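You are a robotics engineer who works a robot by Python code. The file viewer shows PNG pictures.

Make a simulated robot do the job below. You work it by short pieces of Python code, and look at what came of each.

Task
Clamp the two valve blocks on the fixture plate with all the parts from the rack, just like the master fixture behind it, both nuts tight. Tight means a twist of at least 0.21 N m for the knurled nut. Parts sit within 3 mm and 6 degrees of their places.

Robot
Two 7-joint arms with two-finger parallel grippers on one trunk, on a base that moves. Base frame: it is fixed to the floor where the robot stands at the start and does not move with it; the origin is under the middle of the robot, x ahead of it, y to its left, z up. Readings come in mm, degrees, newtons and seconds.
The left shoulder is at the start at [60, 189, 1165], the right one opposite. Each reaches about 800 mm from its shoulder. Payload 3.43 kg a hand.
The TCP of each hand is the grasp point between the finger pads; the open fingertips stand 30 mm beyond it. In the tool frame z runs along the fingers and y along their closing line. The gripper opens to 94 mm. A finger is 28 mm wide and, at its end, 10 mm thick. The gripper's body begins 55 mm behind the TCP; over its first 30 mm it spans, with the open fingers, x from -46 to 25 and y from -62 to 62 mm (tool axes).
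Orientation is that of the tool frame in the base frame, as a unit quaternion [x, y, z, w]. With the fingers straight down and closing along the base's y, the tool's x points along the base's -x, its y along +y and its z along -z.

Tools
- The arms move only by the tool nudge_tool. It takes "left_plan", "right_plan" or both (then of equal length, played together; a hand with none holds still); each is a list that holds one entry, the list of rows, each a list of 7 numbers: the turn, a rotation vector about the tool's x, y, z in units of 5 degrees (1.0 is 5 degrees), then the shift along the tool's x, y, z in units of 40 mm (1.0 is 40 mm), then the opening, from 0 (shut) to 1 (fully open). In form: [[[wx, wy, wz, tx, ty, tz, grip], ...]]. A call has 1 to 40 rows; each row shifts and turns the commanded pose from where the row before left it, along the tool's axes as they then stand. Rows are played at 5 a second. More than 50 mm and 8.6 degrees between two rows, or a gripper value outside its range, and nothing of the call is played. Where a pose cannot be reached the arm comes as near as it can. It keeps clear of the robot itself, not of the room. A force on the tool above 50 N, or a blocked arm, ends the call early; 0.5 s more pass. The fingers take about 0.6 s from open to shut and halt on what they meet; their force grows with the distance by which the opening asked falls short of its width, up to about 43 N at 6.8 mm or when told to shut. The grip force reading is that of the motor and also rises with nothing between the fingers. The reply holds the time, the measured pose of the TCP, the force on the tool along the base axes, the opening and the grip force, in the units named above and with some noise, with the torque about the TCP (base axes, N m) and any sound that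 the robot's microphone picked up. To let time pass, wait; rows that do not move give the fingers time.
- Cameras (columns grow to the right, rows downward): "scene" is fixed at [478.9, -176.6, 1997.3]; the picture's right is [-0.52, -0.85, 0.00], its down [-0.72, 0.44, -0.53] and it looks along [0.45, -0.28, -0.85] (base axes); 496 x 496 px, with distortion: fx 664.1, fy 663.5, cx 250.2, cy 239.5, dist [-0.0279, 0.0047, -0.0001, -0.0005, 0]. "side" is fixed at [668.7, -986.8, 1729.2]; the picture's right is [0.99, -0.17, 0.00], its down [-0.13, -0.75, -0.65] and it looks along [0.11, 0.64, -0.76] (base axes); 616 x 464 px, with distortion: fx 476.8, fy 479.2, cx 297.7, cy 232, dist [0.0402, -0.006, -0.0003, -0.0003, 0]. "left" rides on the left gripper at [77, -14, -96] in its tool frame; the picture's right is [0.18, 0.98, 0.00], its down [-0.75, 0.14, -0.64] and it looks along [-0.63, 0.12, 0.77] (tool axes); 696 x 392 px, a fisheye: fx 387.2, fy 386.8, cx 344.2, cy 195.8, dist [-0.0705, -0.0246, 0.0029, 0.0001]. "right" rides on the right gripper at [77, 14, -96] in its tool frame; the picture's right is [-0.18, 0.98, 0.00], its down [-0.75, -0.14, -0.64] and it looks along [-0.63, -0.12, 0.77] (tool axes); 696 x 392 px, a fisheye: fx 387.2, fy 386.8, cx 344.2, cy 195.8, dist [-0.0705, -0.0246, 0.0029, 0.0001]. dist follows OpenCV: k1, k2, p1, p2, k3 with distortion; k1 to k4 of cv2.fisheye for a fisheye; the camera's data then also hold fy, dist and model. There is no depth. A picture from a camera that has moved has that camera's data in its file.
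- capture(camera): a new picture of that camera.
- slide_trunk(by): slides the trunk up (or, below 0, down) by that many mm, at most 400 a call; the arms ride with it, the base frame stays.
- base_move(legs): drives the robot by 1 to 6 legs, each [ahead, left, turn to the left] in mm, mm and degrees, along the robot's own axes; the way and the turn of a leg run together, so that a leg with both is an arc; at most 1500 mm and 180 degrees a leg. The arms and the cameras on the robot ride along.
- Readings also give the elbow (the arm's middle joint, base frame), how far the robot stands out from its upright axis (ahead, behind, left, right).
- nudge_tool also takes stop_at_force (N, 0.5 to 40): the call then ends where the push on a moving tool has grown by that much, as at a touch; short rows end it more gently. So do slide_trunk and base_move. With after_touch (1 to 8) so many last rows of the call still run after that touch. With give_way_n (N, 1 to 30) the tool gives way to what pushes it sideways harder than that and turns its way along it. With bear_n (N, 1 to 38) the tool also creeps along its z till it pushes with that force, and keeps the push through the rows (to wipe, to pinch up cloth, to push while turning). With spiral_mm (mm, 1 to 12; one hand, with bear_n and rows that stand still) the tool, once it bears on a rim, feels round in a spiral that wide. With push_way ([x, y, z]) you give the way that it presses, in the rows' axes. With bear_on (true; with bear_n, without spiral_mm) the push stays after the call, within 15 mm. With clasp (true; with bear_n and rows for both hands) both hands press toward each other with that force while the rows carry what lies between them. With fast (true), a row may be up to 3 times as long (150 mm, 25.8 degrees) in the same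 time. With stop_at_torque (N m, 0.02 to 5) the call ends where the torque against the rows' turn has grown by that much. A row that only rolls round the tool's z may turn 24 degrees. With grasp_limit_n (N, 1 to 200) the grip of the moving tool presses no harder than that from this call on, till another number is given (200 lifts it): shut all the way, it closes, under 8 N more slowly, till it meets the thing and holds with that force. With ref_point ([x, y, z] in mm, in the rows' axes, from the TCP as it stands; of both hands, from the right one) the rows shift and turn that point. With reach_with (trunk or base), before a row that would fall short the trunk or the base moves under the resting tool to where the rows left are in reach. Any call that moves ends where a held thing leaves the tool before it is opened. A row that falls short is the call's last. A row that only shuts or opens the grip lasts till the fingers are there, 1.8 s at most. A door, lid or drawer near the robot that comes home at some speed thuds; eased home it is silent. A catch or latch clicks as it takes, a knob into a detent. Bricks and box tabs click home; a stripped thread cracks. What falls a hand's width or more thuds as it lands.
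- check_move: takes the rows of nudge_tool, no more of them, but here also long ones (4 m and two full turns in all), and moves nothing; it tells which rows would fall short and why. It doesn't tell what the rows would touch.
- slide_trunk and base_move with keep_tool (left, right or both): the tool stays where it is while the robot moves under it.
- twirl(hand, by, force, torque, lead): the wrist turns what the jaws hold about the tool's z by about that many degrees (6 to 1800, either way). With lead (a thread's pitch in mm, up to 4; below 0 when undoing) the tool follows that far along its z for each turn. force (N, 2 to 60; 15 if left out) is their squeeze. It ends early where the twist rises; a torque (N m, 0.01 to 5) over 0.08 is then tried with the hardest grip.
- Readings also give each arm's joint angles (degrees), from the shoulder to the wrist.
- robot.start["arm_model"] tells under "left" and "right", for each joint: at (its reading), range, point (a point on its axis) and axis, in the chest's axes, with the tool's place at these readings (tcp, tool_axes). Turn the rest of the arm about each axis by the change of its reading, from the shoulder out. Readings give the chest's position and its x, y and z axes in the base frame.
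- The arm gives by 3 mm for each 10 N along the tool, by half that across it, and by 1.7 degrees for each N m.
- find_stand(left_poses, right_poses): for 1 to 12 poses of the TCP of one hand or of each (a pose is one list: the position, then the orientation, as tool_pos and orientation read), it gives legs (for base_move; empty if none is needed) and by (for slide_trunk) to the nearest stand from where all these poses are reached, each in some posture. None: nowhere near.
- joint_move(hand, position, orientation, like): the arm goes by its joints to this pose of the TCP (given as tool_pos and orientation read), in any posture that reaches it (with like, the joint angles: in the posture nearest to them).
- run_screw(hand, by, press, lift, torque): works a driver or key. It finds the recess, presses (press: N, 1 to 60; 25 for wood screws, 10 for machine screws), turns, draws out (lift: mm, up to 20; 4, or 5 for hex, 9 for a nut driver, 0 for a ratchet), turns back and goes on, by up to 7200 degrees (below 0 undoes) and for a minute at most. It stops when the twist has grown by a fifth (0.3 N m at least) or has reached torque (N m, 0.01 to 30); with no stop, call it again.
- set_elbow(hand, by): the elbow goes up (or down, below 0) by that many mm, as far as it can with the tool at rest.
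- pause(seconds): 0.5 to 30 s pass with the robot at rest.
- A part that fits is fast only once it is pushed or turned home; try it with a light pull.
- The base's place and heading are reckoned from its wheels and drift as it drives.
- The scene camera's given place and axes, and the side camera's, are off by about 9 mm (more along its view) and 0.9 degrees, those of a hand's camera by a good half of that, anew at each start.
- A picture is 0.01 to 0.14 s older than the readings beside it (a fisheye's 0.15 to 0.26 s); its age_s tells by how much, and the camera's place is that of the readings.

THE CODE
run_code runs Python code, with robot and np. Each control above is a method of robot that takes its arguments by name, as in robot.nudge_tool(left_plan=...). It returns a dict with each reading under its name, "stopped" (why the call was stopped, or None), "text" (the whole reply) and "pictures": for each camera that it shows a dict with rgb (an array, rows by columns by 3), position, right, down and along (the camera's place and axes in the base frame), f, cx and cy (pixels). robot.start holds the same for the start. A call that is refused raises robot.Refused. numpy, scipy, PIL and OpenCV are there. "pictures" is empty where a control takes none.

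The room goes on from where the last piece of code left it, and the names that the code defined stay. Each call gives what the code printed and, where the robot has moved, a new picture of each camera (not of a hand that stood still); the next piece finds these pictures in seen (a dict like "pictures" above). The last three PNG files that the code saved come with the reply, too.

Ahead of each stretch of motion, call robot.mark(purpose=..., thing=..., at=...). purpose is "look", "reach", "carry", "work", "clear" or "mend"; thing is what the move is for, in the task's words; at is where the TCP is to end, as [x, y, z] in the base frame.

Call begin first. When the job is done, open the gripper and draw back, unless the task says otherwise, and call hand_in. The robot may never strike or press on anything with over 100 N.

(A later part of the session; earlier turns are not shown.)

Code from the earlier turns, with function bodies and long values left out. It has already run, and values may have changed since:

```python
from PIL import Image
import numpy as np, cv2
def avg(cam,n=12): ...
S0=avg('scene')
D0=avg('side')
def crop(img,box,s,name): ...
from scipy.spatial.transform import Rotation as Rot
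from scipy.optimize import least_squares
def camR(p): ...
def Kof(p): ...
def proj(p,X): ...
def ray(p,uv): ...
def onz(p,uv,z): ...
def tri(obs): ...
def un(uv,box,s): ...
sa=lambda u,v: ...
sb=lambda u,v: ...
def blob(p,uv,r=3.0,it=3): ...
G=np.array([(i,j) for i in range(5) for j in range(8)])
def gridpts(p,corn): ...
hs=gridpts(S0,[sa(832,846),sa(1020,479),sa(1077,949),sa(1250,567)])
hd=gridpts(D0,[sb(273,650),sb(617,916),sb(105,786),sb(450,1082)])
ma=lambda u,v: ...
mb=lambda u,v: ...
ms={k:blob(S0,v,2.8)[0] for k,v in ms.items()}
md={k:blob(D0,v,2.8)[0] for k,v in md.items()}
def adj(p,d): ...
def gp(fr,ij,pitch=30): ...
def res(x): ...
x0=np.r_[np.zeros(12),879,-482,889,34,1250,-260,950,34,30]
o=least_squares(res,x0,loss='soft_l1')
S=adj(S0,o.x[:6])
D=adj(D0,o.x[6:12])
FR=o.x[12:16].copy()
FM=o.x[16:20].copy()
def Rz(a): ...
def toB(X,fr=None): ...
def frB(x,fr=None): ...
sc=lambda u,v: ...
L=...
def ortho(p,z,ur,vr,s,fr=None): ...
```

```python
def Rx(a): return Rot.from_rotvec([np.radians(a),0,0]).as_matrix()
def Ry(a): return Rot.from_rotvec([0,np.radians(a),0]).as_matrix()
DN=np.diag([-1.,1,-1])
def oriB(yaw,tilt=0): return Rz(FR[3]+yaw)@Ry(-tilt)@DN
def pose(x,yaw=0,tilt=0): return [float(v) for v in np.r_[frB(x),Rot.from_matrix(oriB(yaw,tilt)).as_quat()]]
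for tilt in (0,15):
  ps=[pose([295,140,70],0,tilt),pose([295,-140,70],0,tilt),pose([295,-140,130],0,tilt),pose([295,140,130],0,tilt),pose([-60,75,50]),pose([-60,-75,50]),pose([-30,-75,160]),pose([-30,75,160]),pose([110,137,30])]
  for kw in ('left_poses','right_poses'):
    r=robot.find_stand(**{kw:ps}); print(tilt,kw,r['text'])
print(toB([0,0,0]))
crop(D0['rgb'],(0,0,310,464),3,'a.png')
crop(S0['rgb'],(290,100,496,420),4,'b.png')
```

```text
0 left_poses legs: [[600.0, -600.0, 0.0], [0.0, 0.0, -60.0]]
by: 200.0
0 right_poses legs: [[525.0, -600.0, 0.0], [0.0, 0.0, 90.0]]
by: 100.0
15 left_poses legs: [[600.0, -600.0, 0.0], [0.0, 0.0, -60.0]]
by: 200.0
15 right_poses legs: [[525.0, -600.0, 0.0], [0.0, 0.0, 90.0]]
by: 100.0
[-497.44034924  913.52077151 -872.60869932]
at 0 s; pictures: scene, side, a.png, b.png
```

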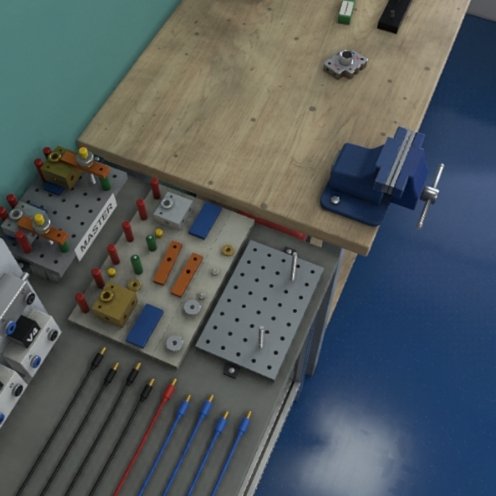

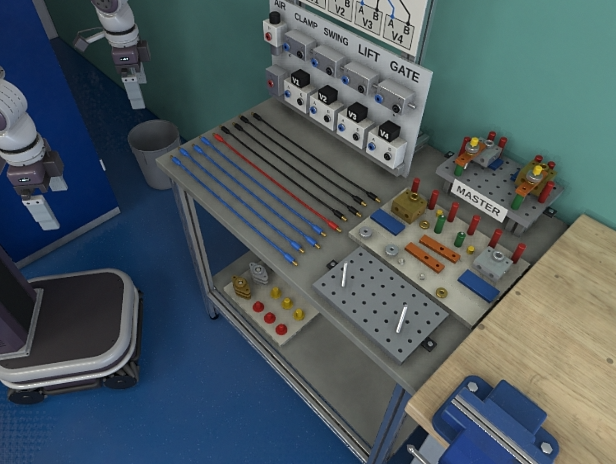

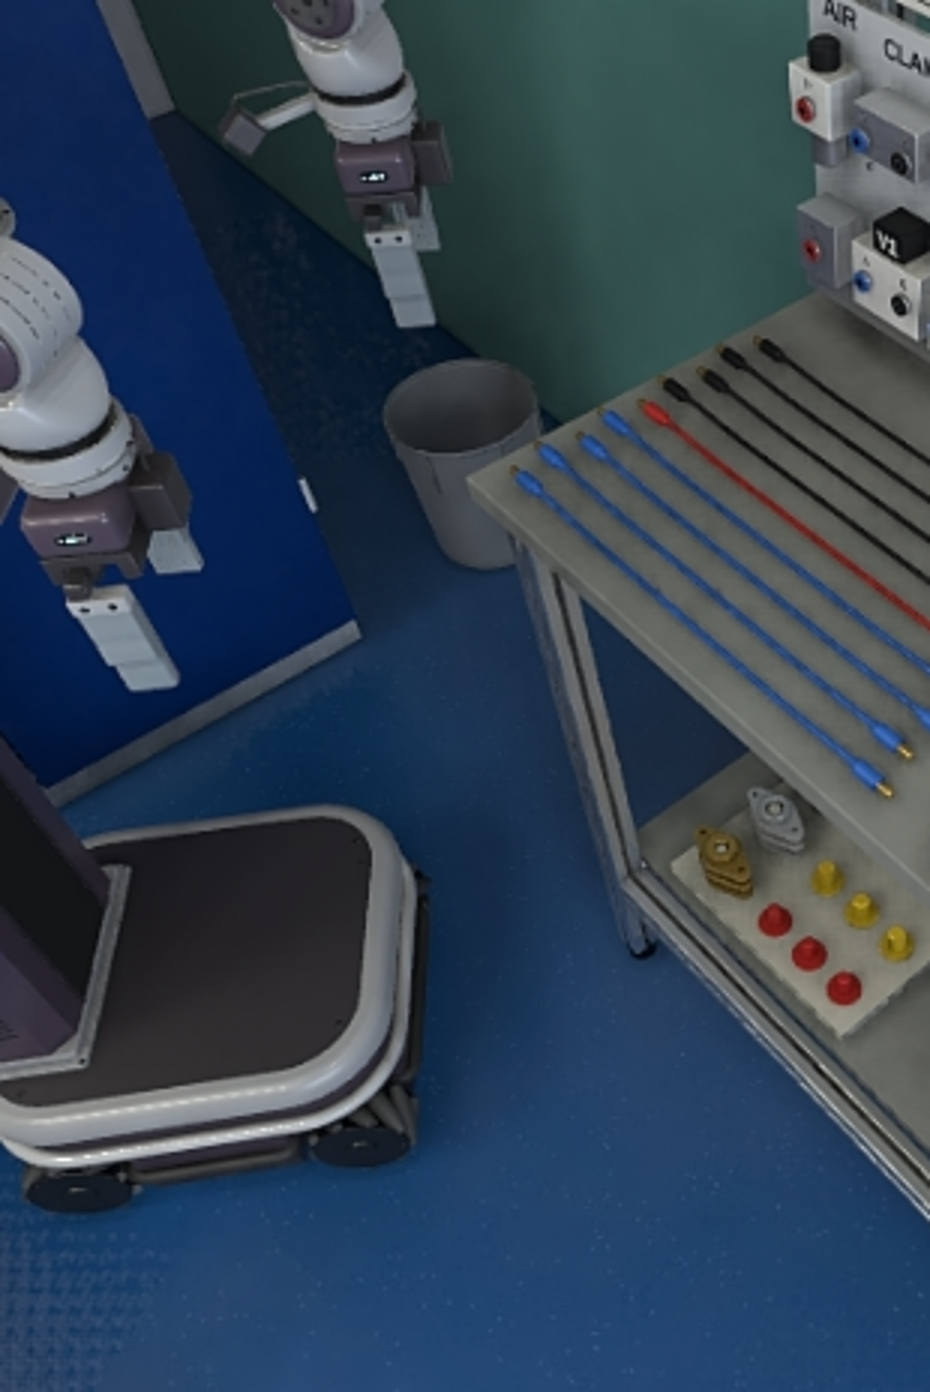

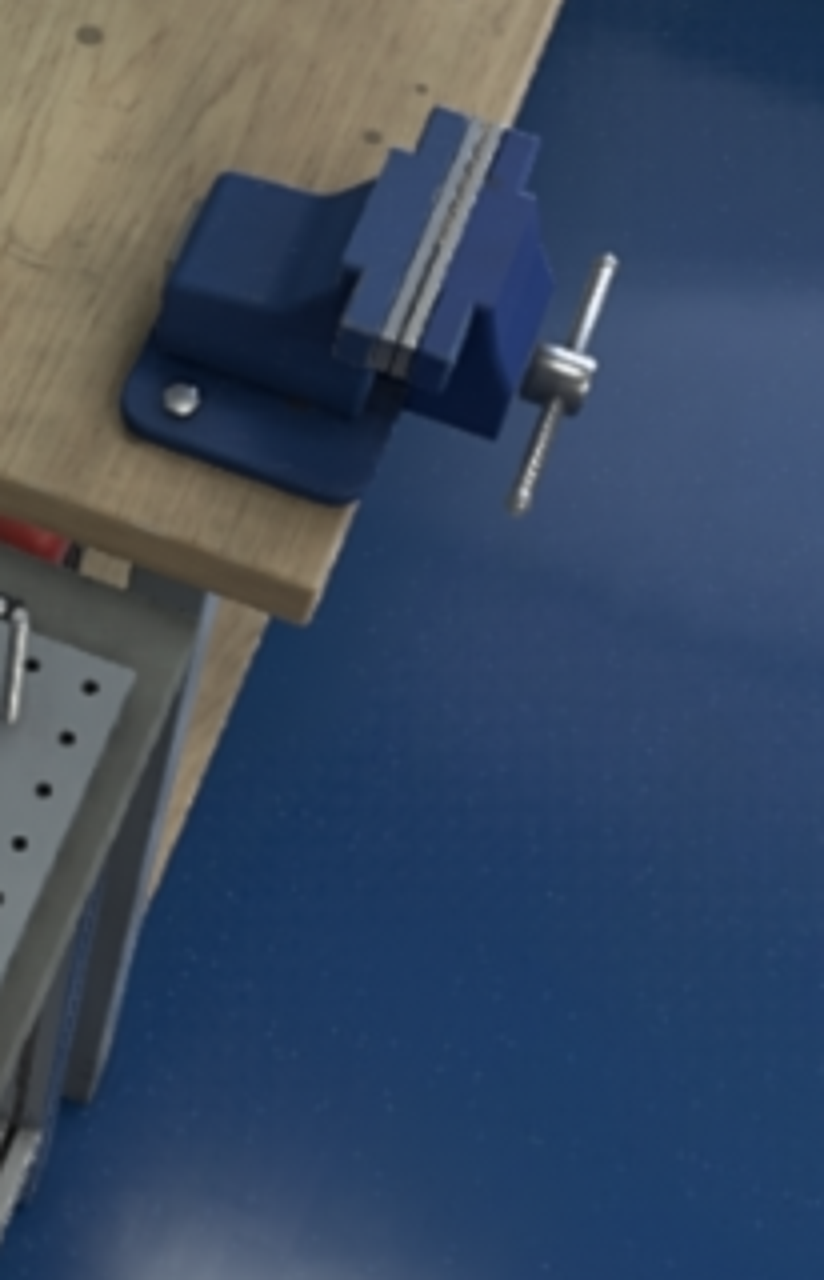

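```python
a3=lambda u,v: un((u,v),(0,0),3)
print('foot',toB(onz(D,a3(643,955),0)))
print('bench top FL corner',toB(onz(D,a3(470,476),FR[2]-16)))
for z in (150,200,250): print('rail',z,toB(onz(D,[a3(625,882),a3(930,1215)],z)).round())
for z in (100,150,200): print('base',z,onz(D,[a3(430,875),a3(418,1090),a3(330,803),a3(100,835),a3(300,1085),a3(30,1130)],z).round()[:,:2].tolist())
print('wheels',onz(D,[a3(362,1145),a3(80,1192)],60).round())
for z in (100,130,160): print('vise jaw',z,toB(onz(S,(389,187),FR[2]+z)).round(),toB(onz(D,(450,396),FR[2]+z)).round())
AM=robot.start['arm_model']['left']
def fk(q,am=AM):
    T=np.eye(4); pts=[]
    for a0,a,p,ax in zip(am['at'],q,am['point'],am['axis']):
        ax=np.array(ax)/np.linalg.norm(ax); R=Rot.from_rotvec(ax*np.radians(a-a0)).as_matrix(); M=np.eye(4); M[:3,:3]=R; M[:3,3]=np.array(p)-R@p
        pts.append(T[:3,:3]@p+T[:3,3]); T=T@M
    return T[:3,:3]@am['tcp']+T[:3,3], T[:3,:3]@np.array(am['tool_axes']).T, np.array(pts)
lo,hi=np.array(AM['range']).T
rr=[]
for q2 in np.arange(-18,155,2.):
  for q3 in np.arange(-26,95,3.):
    for q4 in np.arange(2,147,3.):
        q6=180-(q2+q3+q4)
        if -113<q6<54:
            a=np.radians([q2-0.1,q2+q3-0.1]); 
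            r=158.7*np.sin(np.radians(q2))+160.8*np.sin(np.radians(q2+q3+10.9))+272.8*np.sin(np.radians(q2+q3+q4-7.3))
            z=158.7*np.cos(np.radians(q2))+160.8*np.cos(np.radians(q2+q3+10.9))+272.8*np.cos(np.radians(q2+q3+q4-7.3))-205
            rr.append((r,z))
rr=np.array(rr)
q=[0,26.74,3.46,95.61,0,54.18,0]; print(fk(q)[0]-[58.7,189.5,0], 158.7*np.sin(np.radians(26.74))+160.8*np.sin(np.radians(41.1))+272.8*np.sin(np.radians(118.5)))
for z in range(-550,0,50):
    m=abs(rr[:,1]-z)<5; print(z,rr[m,0].min().round(),rr[m,0].max().round())
```

```text
foot [[ -60.93328739  686.71715288 -872.60869932]]
bench top FL corner [[-91.61970984 719.31315597 -16.        ]]
rail 150 [[ -51.  706. -723.]
 [ -63.  123. -723.]]
rail 200 [[ -65.  675. -673.]
 [ -77.  110. -673.]]
rail 250 [[ -79.  644. -623.]
 [ -91.   98. -623.]]
base 100 [[222.0, 166.0], [223.0, -144.0], [80.0, 310.0], [-222.0, 305.0], [83.0, -114.0], [-219.0, -118.0]]
base 150 [[236.0, 131.0], [237.0, -170.0], [98.0, 270.0], [-194.0, 266.0], [101.0, -140.0], [-192.0, -145.0]]
base 200 [[250.0, 96.0], [250.0, -196.0], [116.0, 231.0], [-167.0, 226.0], [119.0, -167.0], [-165.0, -171.0]]
wheels [[ 150. -183.   60.]
 [-167. -186.   60.]]
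vise jaw 100 [[-140. -280.  100.]] [[-115. -231.  100.]]
vise jaw 130 [[-141. -257.  130.]] [[-130. -232.  130.]]
vise jaw 160 [[-143. -234.  160.]] [[-145. -234.  160.]]
[ 4.20908974e+02  1.13307829e-02 -7.26545413e+01] 416.85313529684436
-550 -315.0 484.0
-500 -337.0 515.0
-450 -351.0 538.0
-400 -359.0 552.0
-350 -360.0 556.0
-300 -158.0 554.0
-250 -105.0 545.0
-200 -79.0 524.0
-150 145.0 494.0
-100 161.0 448.0
-50 167.0 379.0
at 0 s; pictures: none, as the robot has not moved
```

```python
print('partition',onz(D,[a3(360,635),a3(50,805)],0).round())
ST=robot.start
def cur(r,h='left'): return np.array(r[h+'_tool_pos'],float),Rot.from_quat(r[h+'_orientation']).as_matrix()
def rows_from(p,R,poses):
    rows=[]
    for p2,R2,g in poses:
        w=np.degrees(Rot.from_matrix(R.T@R2).as_rotvec())/5; t=R.T@(p2-p)/40
        rows.append([float(v) for v in np.r_[w,t,g]]); p,R=p2,R2
    return rows
def hyp(x,yaw,stand=(-410,10,-70),dz=180):
    X=frB(x); b=frB([stand[0],stand[1],0]); h=FR[3]+stand[2]; b[2]=dz
    return Rz(-h)@(X-b), Rz(-h)@oriB(yaw)
p,R=cur(ST)
for seq in ([([0,-100,220],0),([0,0,170],0),([200,0,170],0),([295,-140,140],0),([295,-140,60],0),([295,-140,140],0),([60,-75,140],80),([60,-75,60],80),([295,140,140],0),([295,140,60],0)],
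            [([0,-100,220],0),([-60,75,150],0),([-60,75,45],0),([-30,75,170],0),([-30,-75,170],0),([-60,-75,50],0),([-30,-75,170],0),([155,0,100],90),([155,0,28],90),([180,-122,28],90),([180,122,28],90)]):
    r=robot.check_move(left_plan=[rows_from(p,R,[(*hyp(x,y),.5) for x,y in seq])]); print(r['text'])
```

```text
partition [[  61.  728.   -0.]
 [-357.  452.    0.]]
every row is in reach
every row is in reach
at 0 s; pictures: scene, side
```

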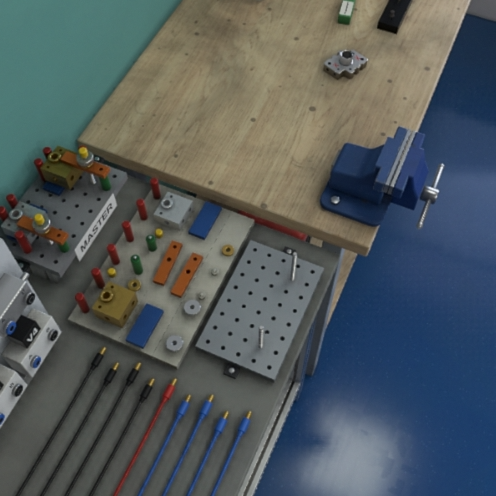

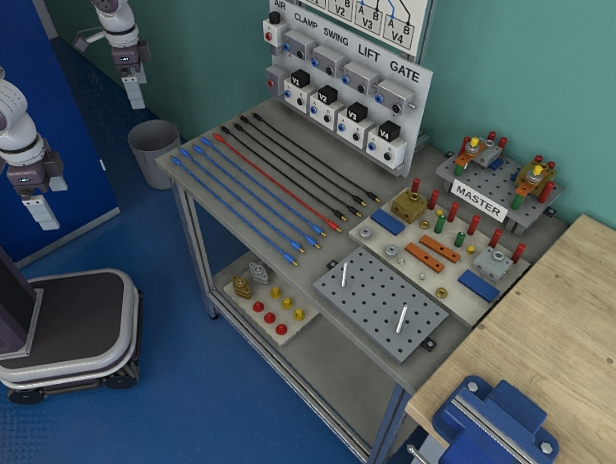

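```python
goal=frB([-410,10,0]); hd=FR[3]-70
x,y,h=ST['robot x, y, heading']
d=Rz(-hd)@np.array([goal[0]-x,goal[1]-y,0]); print(goal,hd,d)
tcp_end=Rz(hd)@np.array([457,54,0])+[goal[0],goal[1],1270]
robot.mark(purpose='reach',thing='rack and fixture plate',at=[float(v) for v in tcp_end])
r=robot.slide_trunk(by=180); print(r['stopped'])
r=robot.base_move(legs=[[0,0,float(hd-h)],[float(d[0]),float(d[1]),0]]); print(r['text'])
print(toB([*r['robot x, y, heading'][:2],0]),toB(r['left_tool_pos']))
```

```text
[ 579.37050103 -698.802849    872.60869932] -35.865929577695205 [ 875.45238894 -227.15422221    0.        ]
None
clock: 9.6
left_tool_pos: [983.1, -953.5, 1271.0]
left_orientation: [0.319, 0.948, 0.001, -0.001]
left_force: [0.4, 0.3, 0.1]
left_wrist_torque: [0.01, -0.01, -0.02]
left_finger_gap: 94.0
left_grasp_force: 0.0
left_joint angles: [-18.9, 26.8, 3.2, 95.7, 0.0, 54.4, 19.0]
left_elbow: [846.8, -754.0, 1607.7]
right_tool_pos: [664.8, -1121.8, 1248.5]
right_orientation: [0.319, 0.948, 0.002, -0.001]
right_force: [-0.5, 0.5, -0.2]
right_wrist_torque: [-0.01, 0.02, 0.01]
right_finger_gap: 93.9
right_grasp_force: 0.1
right_joint angles: [19.3, -0.1, 13.8, 129.2, 0.0, 37.1, -19.3]
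right_elbow: [560.3, -961.8, 1649.3]
trunk travel left (down, up): [-916.0, 74.0]
robot x, y, heading: [584.4, -717.5, -37.3]
stands out: [508.0, 261.0, 272.0, 338.0]
chest position: [585.8, -717.2, 1344.2]
chest axes: [[0.7966, -0.6045, -0.0007], [0.6045, 0.7966, 0.0004], [0.0003, -0.0007, 1.0]]
[-416.3285054    -8.29834241 -872.60869932] [-218.74081194 -427.36491635  398.39130068]
at 10 s; pictures: scene, right, left, side
```

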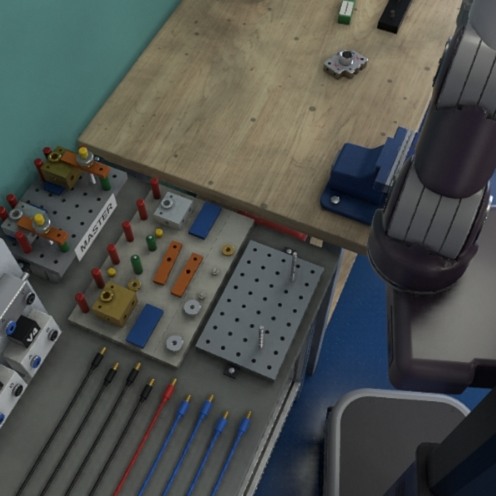

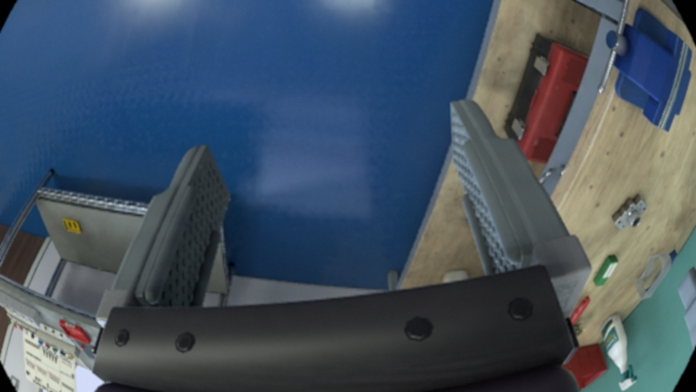

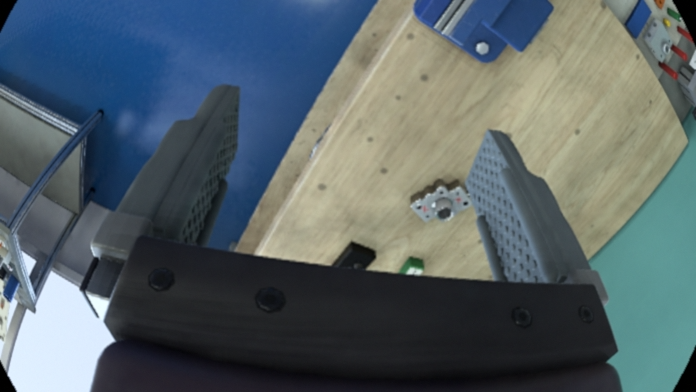

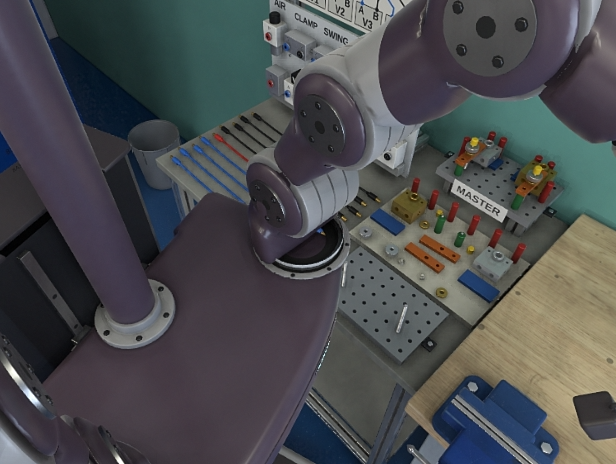

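```python
from PIL import ImageDraw
def orthog(p,z,ur,vr,s,fr=None,step=10):
    im=Image.fromarray(ortho(p,z,ur,vr,s,fr)); d=ImageDraw.Draw(im,'RGBA')
    for u in np.arange(np.ceil(ur[0]/step)*step,ur[1],step):
        y=(ur[1]-u)*s; d.line([(0,y),(im.width,y)],fill=(255,255,255,45)); d.text((2,y-10),'%d'%u,fill=(255,255,0,255))
    for v in np.arange(np.ceil(vr[0]/step)*step,vr[1],step):
        x=(vr[1]-v)*s; d.line([(x,0),(x,im.height)],fill=(255,255,255,45)); d.text((x+2,2),'%d'%v,fill=(255,255,0,255))
    return np.array(im)
Image.fromarray(np.vstack([orthog(S,10,(-20,80),(-130,130),5,FM),orthog(D,10,(-20,80),(-130,130),5,FM)])).save('a.png')
Image.fromarray(np.vstack([orthog(S,8,(140,280),(-180,180),4),orthog(D,8,(140,280),(-180,180),4)])).save('b.png')
for n,a,b in [('padL FL',sa(505,842),sc(178,322)),('padL FR',sa(588,697),sc(352,447)),('padL BL',sa(573,868),sc(243,270)),]: pass
for n,a,b in [('padL BL',sa(505,841),sc(243,271)),('padL BR',sa(589,696),sc(423,393)),('padL FL',sa(572,865),sc(178,321)),('padL FR',sa(654,720),sc(355,448)),
 ('padR BL',sa(755,405),sc(859,694)),('padR BR',sa(823,288),sc(1084,849)),('padR FL',sa(819,430),sc(789,762)),('padR FR',sa(887,311),sc(1014,920)),
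 ('brass BL',sa(370,704),sc(423,131)),('brass BR',sa(443,607),sc(578,222)),('brass FL',sa(474,744),sc(331,216)),('brass FR',sa(544,648),sc(476,315)),
 ('alu BL',sa(617,335),sc(1001,535)),('alu BR',sa(673,246),sc(1177,645)),('alu FL',sa(716,368),sc(904,633)),('alu FR',sa(772,279),sc(1081,748))]:
    X,e=tri([(S,a),(D,b)]); print(n,np.round(toB(X),1),e)
```

```text
padL BL [194.6 164.8   5.5] [0.7 0.7]
padL BR [194.7  86.    6.5] [1. 1.]
padL FL [160.  163.7   7.3] [0.3 0.3]
padL FR [159.9  85.6   7.3] [0.4 0.4]
padR BL [194.8 -86.2   8.2] [0.1 0.1]
padR BR [ 196.1 -164.3    6.3] [0.5 0.5]
padR FL [159.3 -86.1   6.9] [0.8 0.8]
padR FR [ 159.5 -164.     6.7] [0.3 0.3]
brass BL [265.8 145.4  42. ] [3.3 3.3]
brass BR [267.2  84.8  38. ] [1.7 1.7]
brass FL [214.1 142.6  38.9] [3.8 3.8]
brass FR [214.5  83.7  33.2] [0.3 0.3]
alu BL [268.9 -85.5  24.2] [1.1 1.1]
alu BR [ 270.1 -145.9   23.2] [0.1 0.1]
alu FL [213.9 -87.   24.9] [2.3 2.3]
alu FR [ 214.3 -147.1   24.3] [0.8 0.8]
at 10 s; pictures: a.png, b.png
```

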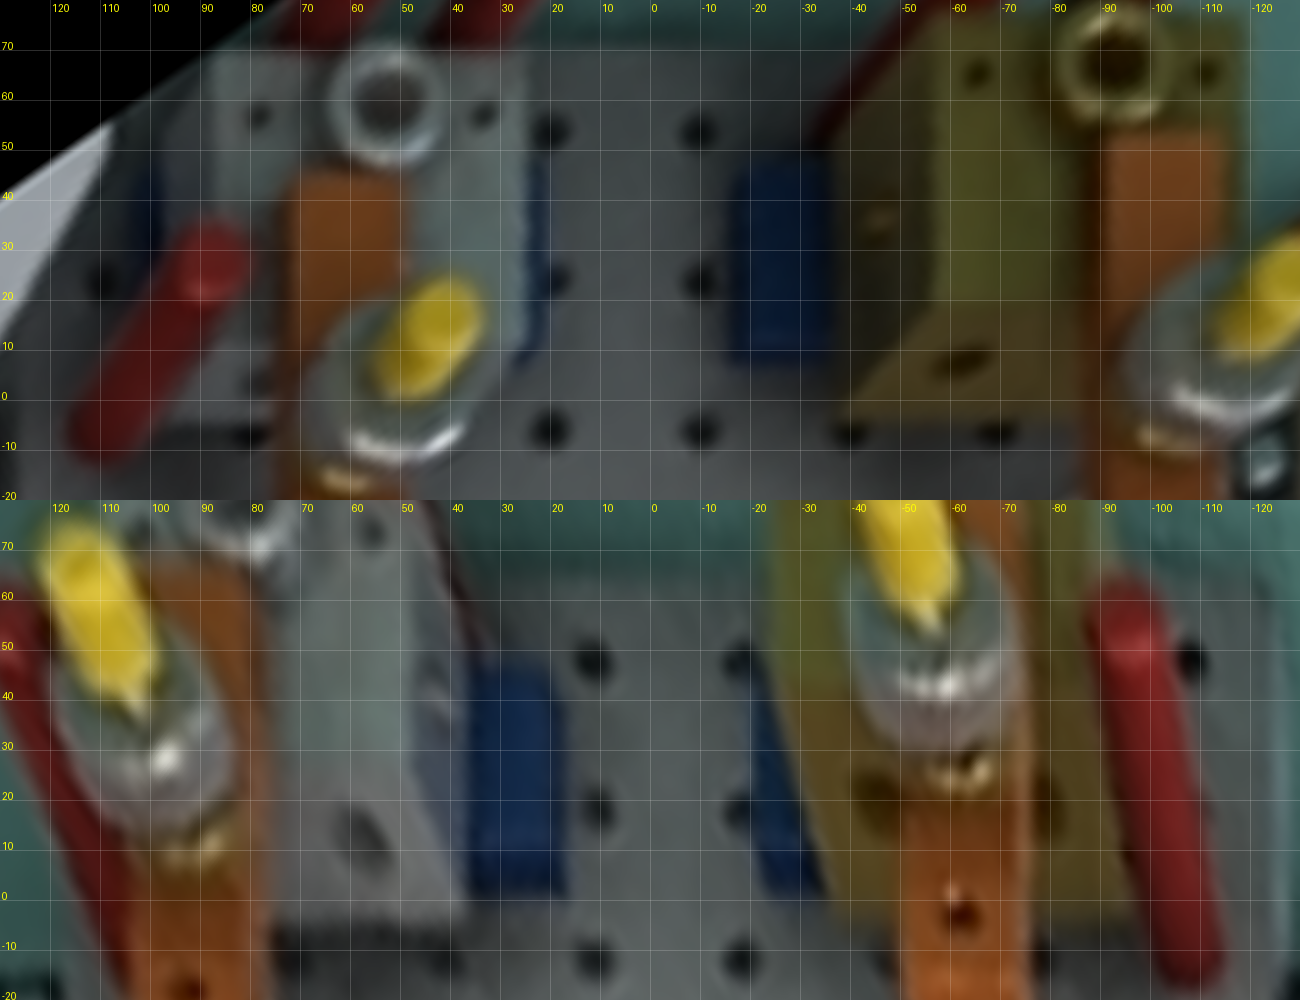

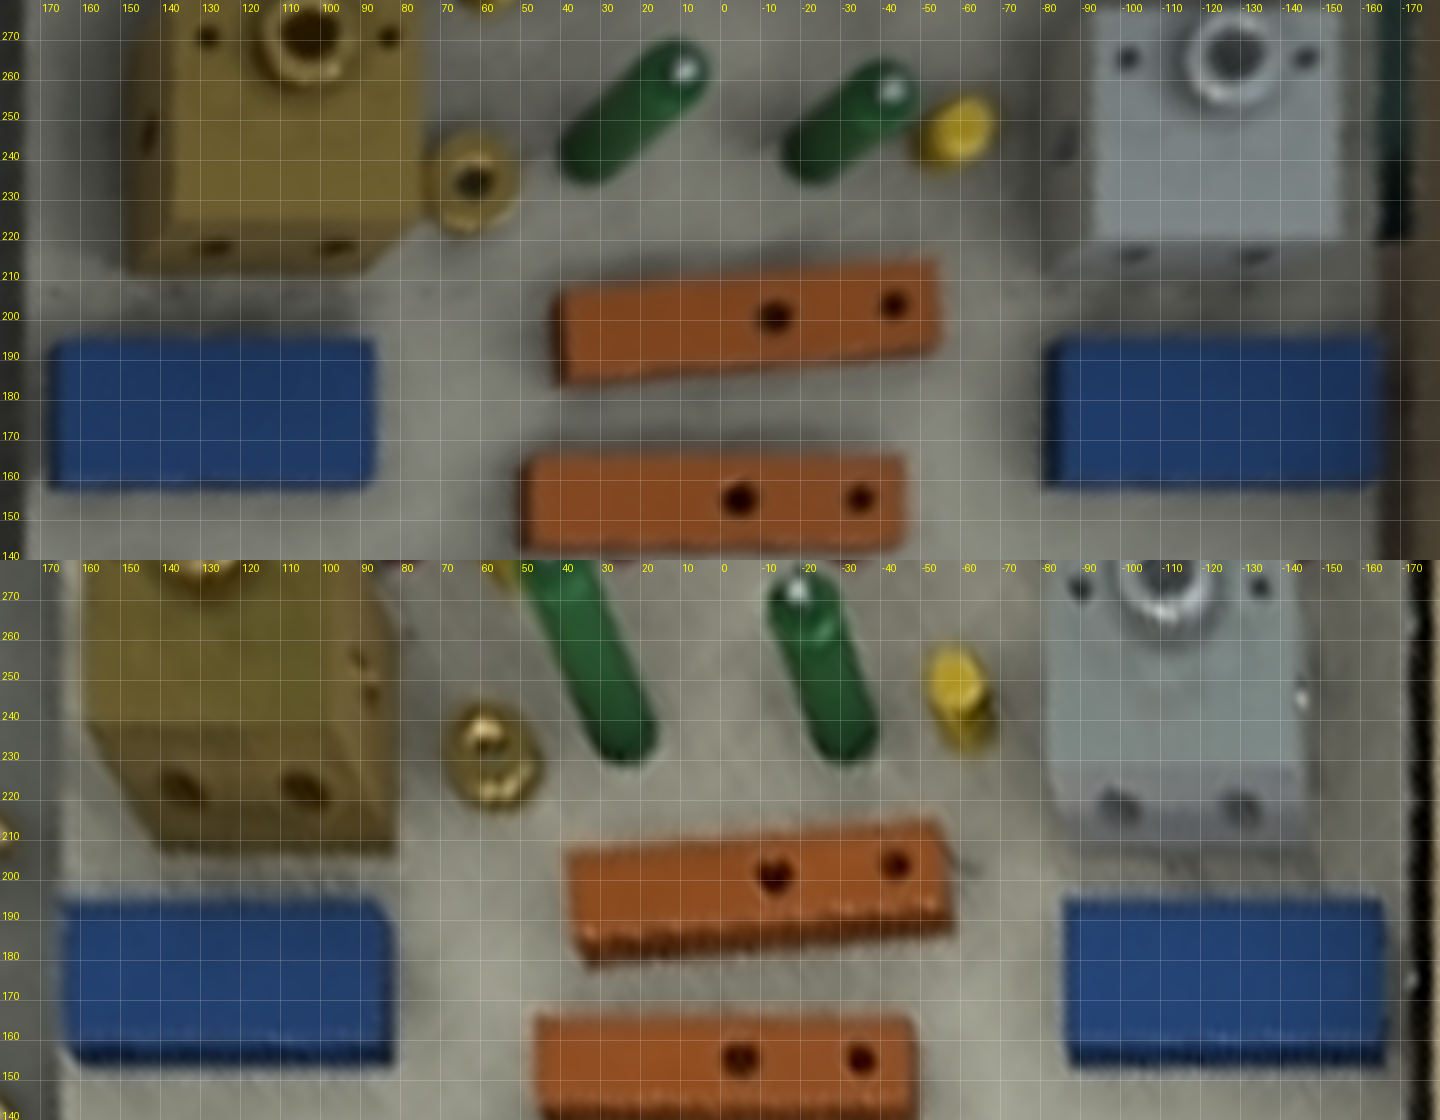

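```python
from scipy.spatial.transform import Slerp
LAST={'r':r}
def reading(n=6):
    rs=[robot.capture(camera='left') for i in range(n)]
    p=np.mean([q['left_tool_pos'] for q in rs],0); R=Rot.from_quat([q['left_orientation'] for q in rs]).mean().as_matrix()
    pic=dict(rs[-1]['pictures']['left']); pic['rgb']=np.mean([q['pictures']['left']['rgb'].astype(float) for q in rs],0).round().astype(np.uint8)
    return dict(p=p,R=R,pic=pic,gap=np.mean([q['left_finger_gap'] for q in rs]),F=np.mean([q['left_force'] for q in rs],0),q=rs[-1]['left_joint angles'],sd=np.std([q['left_tool_pos'] for q in rs],0))
def path(p0,R0,g0,wps,vmax=44,wmax=8,acc=16,blend=35,vend=None):
    """wps: (pos,R,grip0..1) in base frame; rounded corners, eased speed. returns poses"""
    P=[p0]+[w[0] for w in wps]; Rs=Rot.from_matrix([R0]+[w[1] for w in wps]); Gs=np.array([g0]+[w[2] for w in wps]); P=np.array(P,float); n=len(P)-1
    t=np.linspace(0,n,200*n+1); X=np.c_[[np.interp(t,np.arange(n+1),P[:,k]) for k in range(3)]].T
    Ls=np.linalg.norm(np.diff(P,axis=0),axis=1)
    for i in range(1,n):
        b=min(blend,Ls[i-1]*.5,Ls[i]*.5)
        if b<.5: continue
        a0,a1=b/Ls[i-1],b/Ls[i]; A=P[i]+(P[i-1]-P[i])*a0; B=P[i]+(P[i+1]-P[i])*a1
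        m=(t>=i-a0)&(t<=i+a1); s=np.where(t[m]<i,.5-.5*(i-t[m])/a0,.5+.5*(t[m]-i)/a1)[:,None]
        X[m]=(1-s)**2*A+2*s*(1-s)*P[i]+s*s*B
    RR=Slerp(np.arange(n+1),Rs)(t); GG=np.interp(t,np.arange(n+1),Gs)
    ds=np.maximum(np.linalg.norm(np.diff(X,axis=0),axis=1),np.degrees((RR[:-1].inv()*RR[1:]).magnitude())*vmax/wmax)+1e-6
    s=np.r_[0,np.cumsum(ds)]; Ltot=s[-1]; sm=(s[1:]+s[:-1])/2
    v=np.minimum(vmax,np.minimum(np.sqrt(2*acc*sm),np.sqrt(2*acc*.6*(Ltot-sm))))
    T=np.r_[0,np.cumsum(ds/v)]; N=max(1,int(np.ceil(T[-1]))); tt=np.interp(np.arange(1,N+1)/N*T[-1],T,t); tt[-1]=n
    Xo=np.c_[[np.interp(tt,t,X[:,k]) for k in range(3)]].T; Ro=Slerp(np.arange(n+1),Rs)(tt).as_matrix(); Go=np.interp(tt,np.arange(n+1),Gs)
    return list(zip(Xo,Ro,Go))
STATE={'g':1.0}
def yawB(R): 
    x=-(Rz(-FR[3])@R[:,0]); return np.degrees(np.arctan2(x[1],x[0]))
def brief(r):
    p,R=cur(r); zb=Rz(-FR[3])@R[:,2]
    print('t',r['clock'],'B',toB(p).round(1),'yaw %.1f'%yawB(R),'lean',np.degrees(zb[:2]).round(1),'F',(Rz(-FR[3])@np.array(r['left_force'])).round(1),'T',r['left_wrist_torque'],'gap',r['left_finger_gap'],'gf',r['left_grasp_force'],'STOP:' if r['stopped'] else '',r['stopped'] or '')
    ex=[l for l in r['text'].split('\n') if not l.startswith(('clock','left_','right_','trunk travel','robot x','stands out','chest'))]
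    if ex: print('   ',ex)
def go(wps,purpose=None,thing=None,tail=0,kw={},**pk):
    c=reading(4); W=[(frB(x),oriB(y) if np.isscalar(y) else y,g/94.) for x,y,g in wps]
    ps=path(c['p'],c['R'],STATE['g'],W,**pk); ps+= [ps[-1]]*tail
    rows=rows_from(c['p'],c['R'],ps)
    if purpose: robot.mark(purpose=purpose,thing=thing,at=[float(v) for v in W[-1][0]])
    r=robot.nudge_tool(left_plan=[rows],**kw); STATE['g']=W[-1][2]; LAST['r']=r; brief(r); return r
c=reading(); print(c['p'],c['sd'],toB(c['p']),yawB(c['R']))
OBS=[c]
W=[(frB([-110,-260,300]),oriB(-55),1),(frB([-10,-70,165]),oriB(-25),1)]
ps=path(c['p'],c['R'],1,W); print(len(ps)); print(robot.check_move(left_plan=[rows_from(c['p'],c['R'],ps)])['text'])
r=go([([-110,-260,300],-55,94),([-10,-70,165],-25,94)],'reach','red pin')
c=reading(8); OBS.append(c); print(toB(c['p']),yawB(c['R']),c['q']); crop(c['pic']['rgb'],(0,0,696,392),2,'a.png')
```

```text
Traceback (most recent call last):
  File "code11", line 41, in <module>
    c=reading(); print(c['p'],c['sd'],toB(c['p']),yawB(c['R']))
  File "code11", line 6, in reading
    p=np.mean([q['left_tool_pos'] for q in rs],0); R=Rot.from_quat([q['left_orientation'] for q in rs]).mean().as_matrix()
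               ~^^^^^^^^^^^^^^^^^
KeyError: 'left_tool_pos'
at 10 s; pictures: none, as the robot has not moved
```

```python
q=robot.capture(camera='left'); print(q.keys(), q['text'])
for i in range(4):
    q=robot.capture(camera='left')['pictures']['left']; print({k:v for k,v in q.items() if k in('position','right','down','along','age_s')})
p,R=cur(LAST['r']); print((q['position']-p)@R, camR(q)@R)
for k in ('left',):
    q=robot.start['pictures'][k]; p,R=cur(robot.start); print((q['position']-p)@R, camR(q)@R)
```

```text
dict_keys(['stopped', 'text', 'taken', 'pictures']) taken
{'position': array([ 913.5, -916.8, 1365.5]), 'right': array([4.475e-01, 8.943e-01, 3.000e-04]), 'down': array([ 0.6862, -0.3436,  0.6411]), 'along': array([ 0.5734, -0.2867, -0.7674]), 'age_s': 0.19}
{'position': array([ 913.5, -916.8, 1365.5]), 'right': array([4.475e-01, 8.943e-01, 3.000e-04]), 'down': array([ 0.6862, -0.3436,  0.6411]), 'along': array([ 0.5734, -0.2867, -0.7674]), 'age_s': 0.19}
{'position': array([ 913.5, -916.8, 1365.5]), 'right': array([4.475e-01, 8.943e-01, 3.000e-04]), 'down': array([ 0.6862, -0.3436,  0.6411]), 'along': array([ 0.5734, -0.2867, -0.7674]), 'age_s': 0.19}
{'position': array([ 913.5, -916.8, 1365.5]), 'right': array([4.475e-01, 8.943e-01, 3.000e-04]), 'down': array([ 0.6862, -0.3436,  0.6411]), 'along': array([ 0.5734, -0.2867, -0.7674]), 'age_s': 0.19}
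[ 77.86729917 -12.72325874 -94.31915186] [[ 0.18415757  0.98289572  0.00140899]
 [-0.752725    0.14195379 -0.6428485 ]
 [-0.63205306  0.11732484  0.76599205]]
[ 75.75064425 -15.85115064 -95.39769871] [[ 1.86090659e-01  9.82532573e-01  9.37433268e-05]
 [-7.50737138e-01  1.42250391e-01 -6.45103539e-01]
 [-6.33848575e-01  1.19977366e-01  7.64095161e-01]]
at 10 s; pictures: none, as the robot has not moved
```

```python
print(seen['left']['position'])
MT=np.array([77.,-14,-96]); MR=camR(dict(right=[0.1835,0.983,0],down=[-0.7545,0.1409,-0.641],along=[-0.6301,0.1176,0.7675]))
PAIRS=[]
def reading(n=1):
    rs=[robot.capture(camera='left')['pictures']['left'] for i in range(n)]
    pic=dict(rs[-1]); pic['rgb']=np.mean([q['rgb'].astype(float) for q in rs],0).round().astype(np.uint8)
    R=camR(pic).T@MR; p=pic['position']-R@MT
    return dict(p=p,R=R,pic=pic,gap=LAST['r']['left_finger_gap'])
def done(r):
    LAST['r']=r; brief(r); c=reading(); p,R=cur(r); PAIRS.append(((p-c['p'])@c['R'],np.degrees(Rot.from_matrix(c['R'].T@R).as_rotvec())))
    print('    cam-derived B',toB(c['p']).round(2),'yaw %.2f'%yawB(c['R']),'lean',np.degrees((Rz(-FR[3])@c['R'][:,2])[:2]).round(2)); return r
def go(wps,purpose=None,thing=None,tail=0,kw={},**pk):
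    c=reading(); W=[(frB(x),oriB(y) if np.isscalar(y) else y,g/94.) for x,y,g in wps]
    ps=path(c['p'],c['R'],STATE['g'],W,**pk); ps+= [ps[-1]]*tail
    rows=rows_from(c['p'],c['R'],ps)
    if purpose: robot.mark(purpose=purpose,thing=thing,at=[float(v) for v in W[-1][0]])
    r=robot.nudge_tool(left_plan=[rows],**kw); STATE['g']=W[-1][2]; return done(r)
c=reading(8); print(toB(c['p']),yawB(c['R']))
OBS=[c]
W=[(frB([-110,-260,300]),oriB(-55),1),(frB([-10,-70,165]),oriB(-25),1)]
ps=path(c['p'],c['R'],1,W); print(len(ps)); t=robot.check_move(left_plan=[rows_from(c['p'],c['R'],ps)])['text']; print(t)
if t.startswith('every row'):
    r=go([([-110,-260,300],-55,94),([-10,-70,165],-25,94)],'reach','red pin')
    c=reading(8); OBS.append(c); crop(c['pic']['rgb'],(0,0,696,392),2,'a.png'); print(r['left_joint angles'])
```

```text
[ 913.5 -916.8 1365.5]
[-217.76635944 -426.37178932  396.90284739] -71.29259531577675
15
every row is in reach
t 13.5 B [-10.7 -69.1 167.4] yaw -25.2 lean [-0.3  0. ] F [ 0.2 -0.5  0.5] T [-0.01, 0.0, 0.0] gap 94.0 gf 0.1  
    ["left joints allow a turn about the tool's z of: [320.0, -340.0]"]
    cam-derived B [ -9.75 -69.8  167.19] yaw -25.26 lean [-0.21  0.09]
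[53.9, 8.7, 61.6, 110.6, -4.6, -0.7, -3.2]
at 14 s; pictures: scene, left, side, a.png
```

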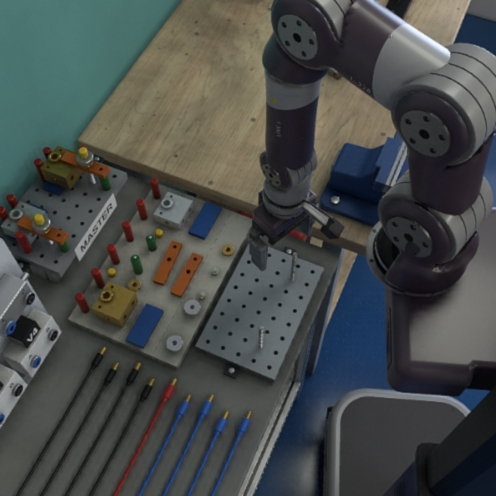

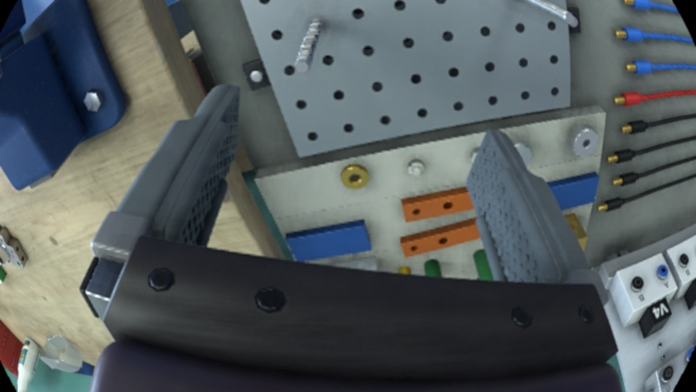

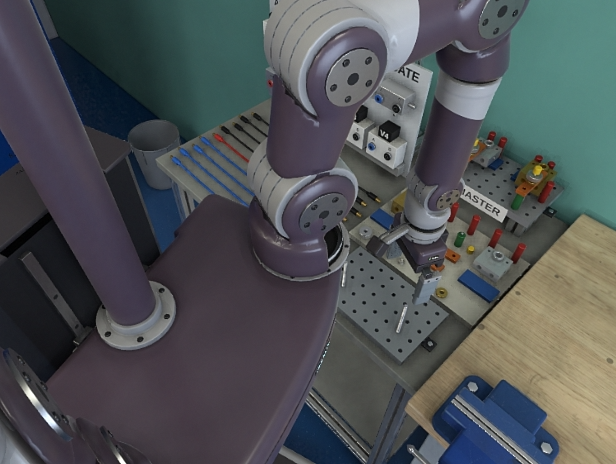

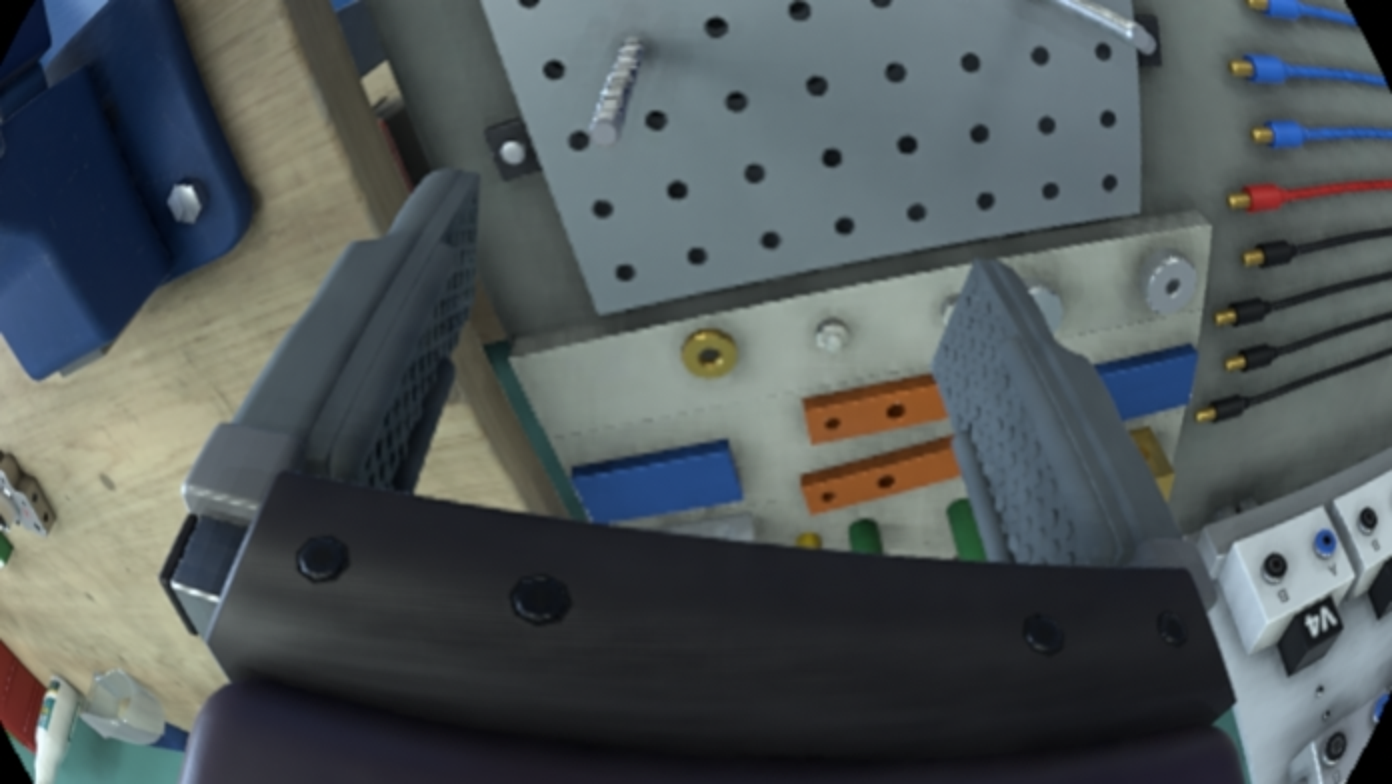

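```python
CAL=np.r_[FR,0,0,np.zeros(6)]   # frame xyz,yaw,tilt x,y ; mount dt, dr (tool axes)
FR0=FR.copy()
def RB(cal): return Rz(cal[3])@Rot.from_rotvec(np.radians([cal[4],cal[5],0])).as_matrix()
def camB(c,cal=None,off=None):
    """hand camera model in the plate's frame"""
    cal=CAL if cal is None else cal
    pos=c['p']+c['R']@(MT+cal[6:9]); Rc=MR@Rot.from_rotvec(np.radians(cal[9:12])).as_matrix().T@c['R'].T
    q=dict(c['pic']); q['position']=(pos-cal[:3])@RB(cal); q['right'],q['down'],q['along']=Rc@RB(cal)
    if off is not None: q=adj(q,off)
    return q
def hole(ij): return np.array([(ij[0]-2)*30.,(3.5-ij[1])*30.,0])
def pnp(c,X,uv,cal=None,sp=(5,1)):
    f=lambda d: np.r_[((proj(camB(c,cal,d),X)-uv)/.3).ravel(),d[:3]/sp[0],d[3:]/sp[1]]
    o=least_squares(f,np.zeros(6),loss='soft_l1'); return o.x,np.sqrt(np.mean(o.fun[:-6]**2))*.3
def holefit(q,X,rad=4.0,sub=5):
    """dark round blob near X on its own z plane, measured in a rectified patch; returns px"""
    n=int((rad+4.5)*sub); gy,gx=np.mgrid[-n:n+1,-n:n+1]/sub; C=np.array(X,float); g=q['rgb'].astype(np.float32).mean(2)
    for it in range(3):
        uv=proj(q,C+np.c_[gx.ravel(),gy.ravel(),0*gx.ravel()]).astype(np.float32)
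        if uv.min()<1 or uv[:,0].max()>g.shape[1]-2 or uv[:,1].max()>g.shape[0]-2: return None
        w=cv2.remap(g,uv[:,0].reshape(gx.shape),uv[:,1].reshape(gx.shape),cv2.INTER_LINEAR); d=np.hypot(gx,gy)
        ring=w[(d>rad+2.2)&(d<rad+4)]; bg=np.median(ring); fg=np.percentile(w[d<rad+1],15)
        if fg>.62*bg: return None
        a=np.clip((bg-w)/(bg-fg)*2.5-.75,0,1)*(d<rad+2.2); m=a.sum()
        if m<1: return None
        C[:2]+=[(a*gx).sum()/m,(a*gy).sum()/m]
    re=np.sqrt(m/np.pi)/sub
    if np.percentile(abs(ring-bg),97)>.2*bg or abs(re-rad)>1.0 or np.linalg.norm(C-X)>3: return None
    return proj(q,C)[0],re
def findholes(c,off=None):
    for it in range(2):
        q=camB(c,None,off); Xs=[];us=[];rs=[]
        for g in G:
            if tuple(g) in ((1,1),(1,6)): continue
            h=holefit(q,hole(g))
            if h is not None: Xs.append(hole(g)); us.append(h[0]); rs.append(h[1])
        if len(Xs)<4: break
        off,e=pnp(c,np.array(Xs),np.array(us))
    c['X']=np.array(Xs).reshape(-1,3); c['uv']=np.array(us).reshape(-1,2)
    if len(Xs)>=4: c['off']=off; print('holes',len(Xs),'r %.2f'%np.mean(rs),'rms %.2f'%e,'off',off.round(2))
c=OBS[1]
u2=lambda *a: un(a,(0,0),2)
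off,e=pnp(c,np.array([hole(g) for g in [(4,7),(4,0),(1,7),(2,0),(3,4)]]),np.array([u2(625,272),u2(1109,183),u2(554,69),u2(1103,51),u2(832,158)]),sp=(30,3)); print(off,e)
findholes(c,off)
def orthoB(q,z,ur,vr,s,step=10):
    return orthog(q,z,ur,vr,s,np.zeros(4),step)
Image.fromarray(orthoB(camB(c,None,c['off']),0,(-60,240),(-180,180),3.6,30)).save('a.png')
crop(c['pic']['rgb'],(280,0,460,210),6,'b.png')
```

```text
[ 0.14576057 11.68450369  6.78553486 -0.38068278  0.70413389  0.07671204] 0.11061473241765146
holes 25 r 3.87 rms 0.07 off [-0.97 12.3   6.22 -0.45  0.46  0.03]
at 14 s; pictures: a.png, b.png
```

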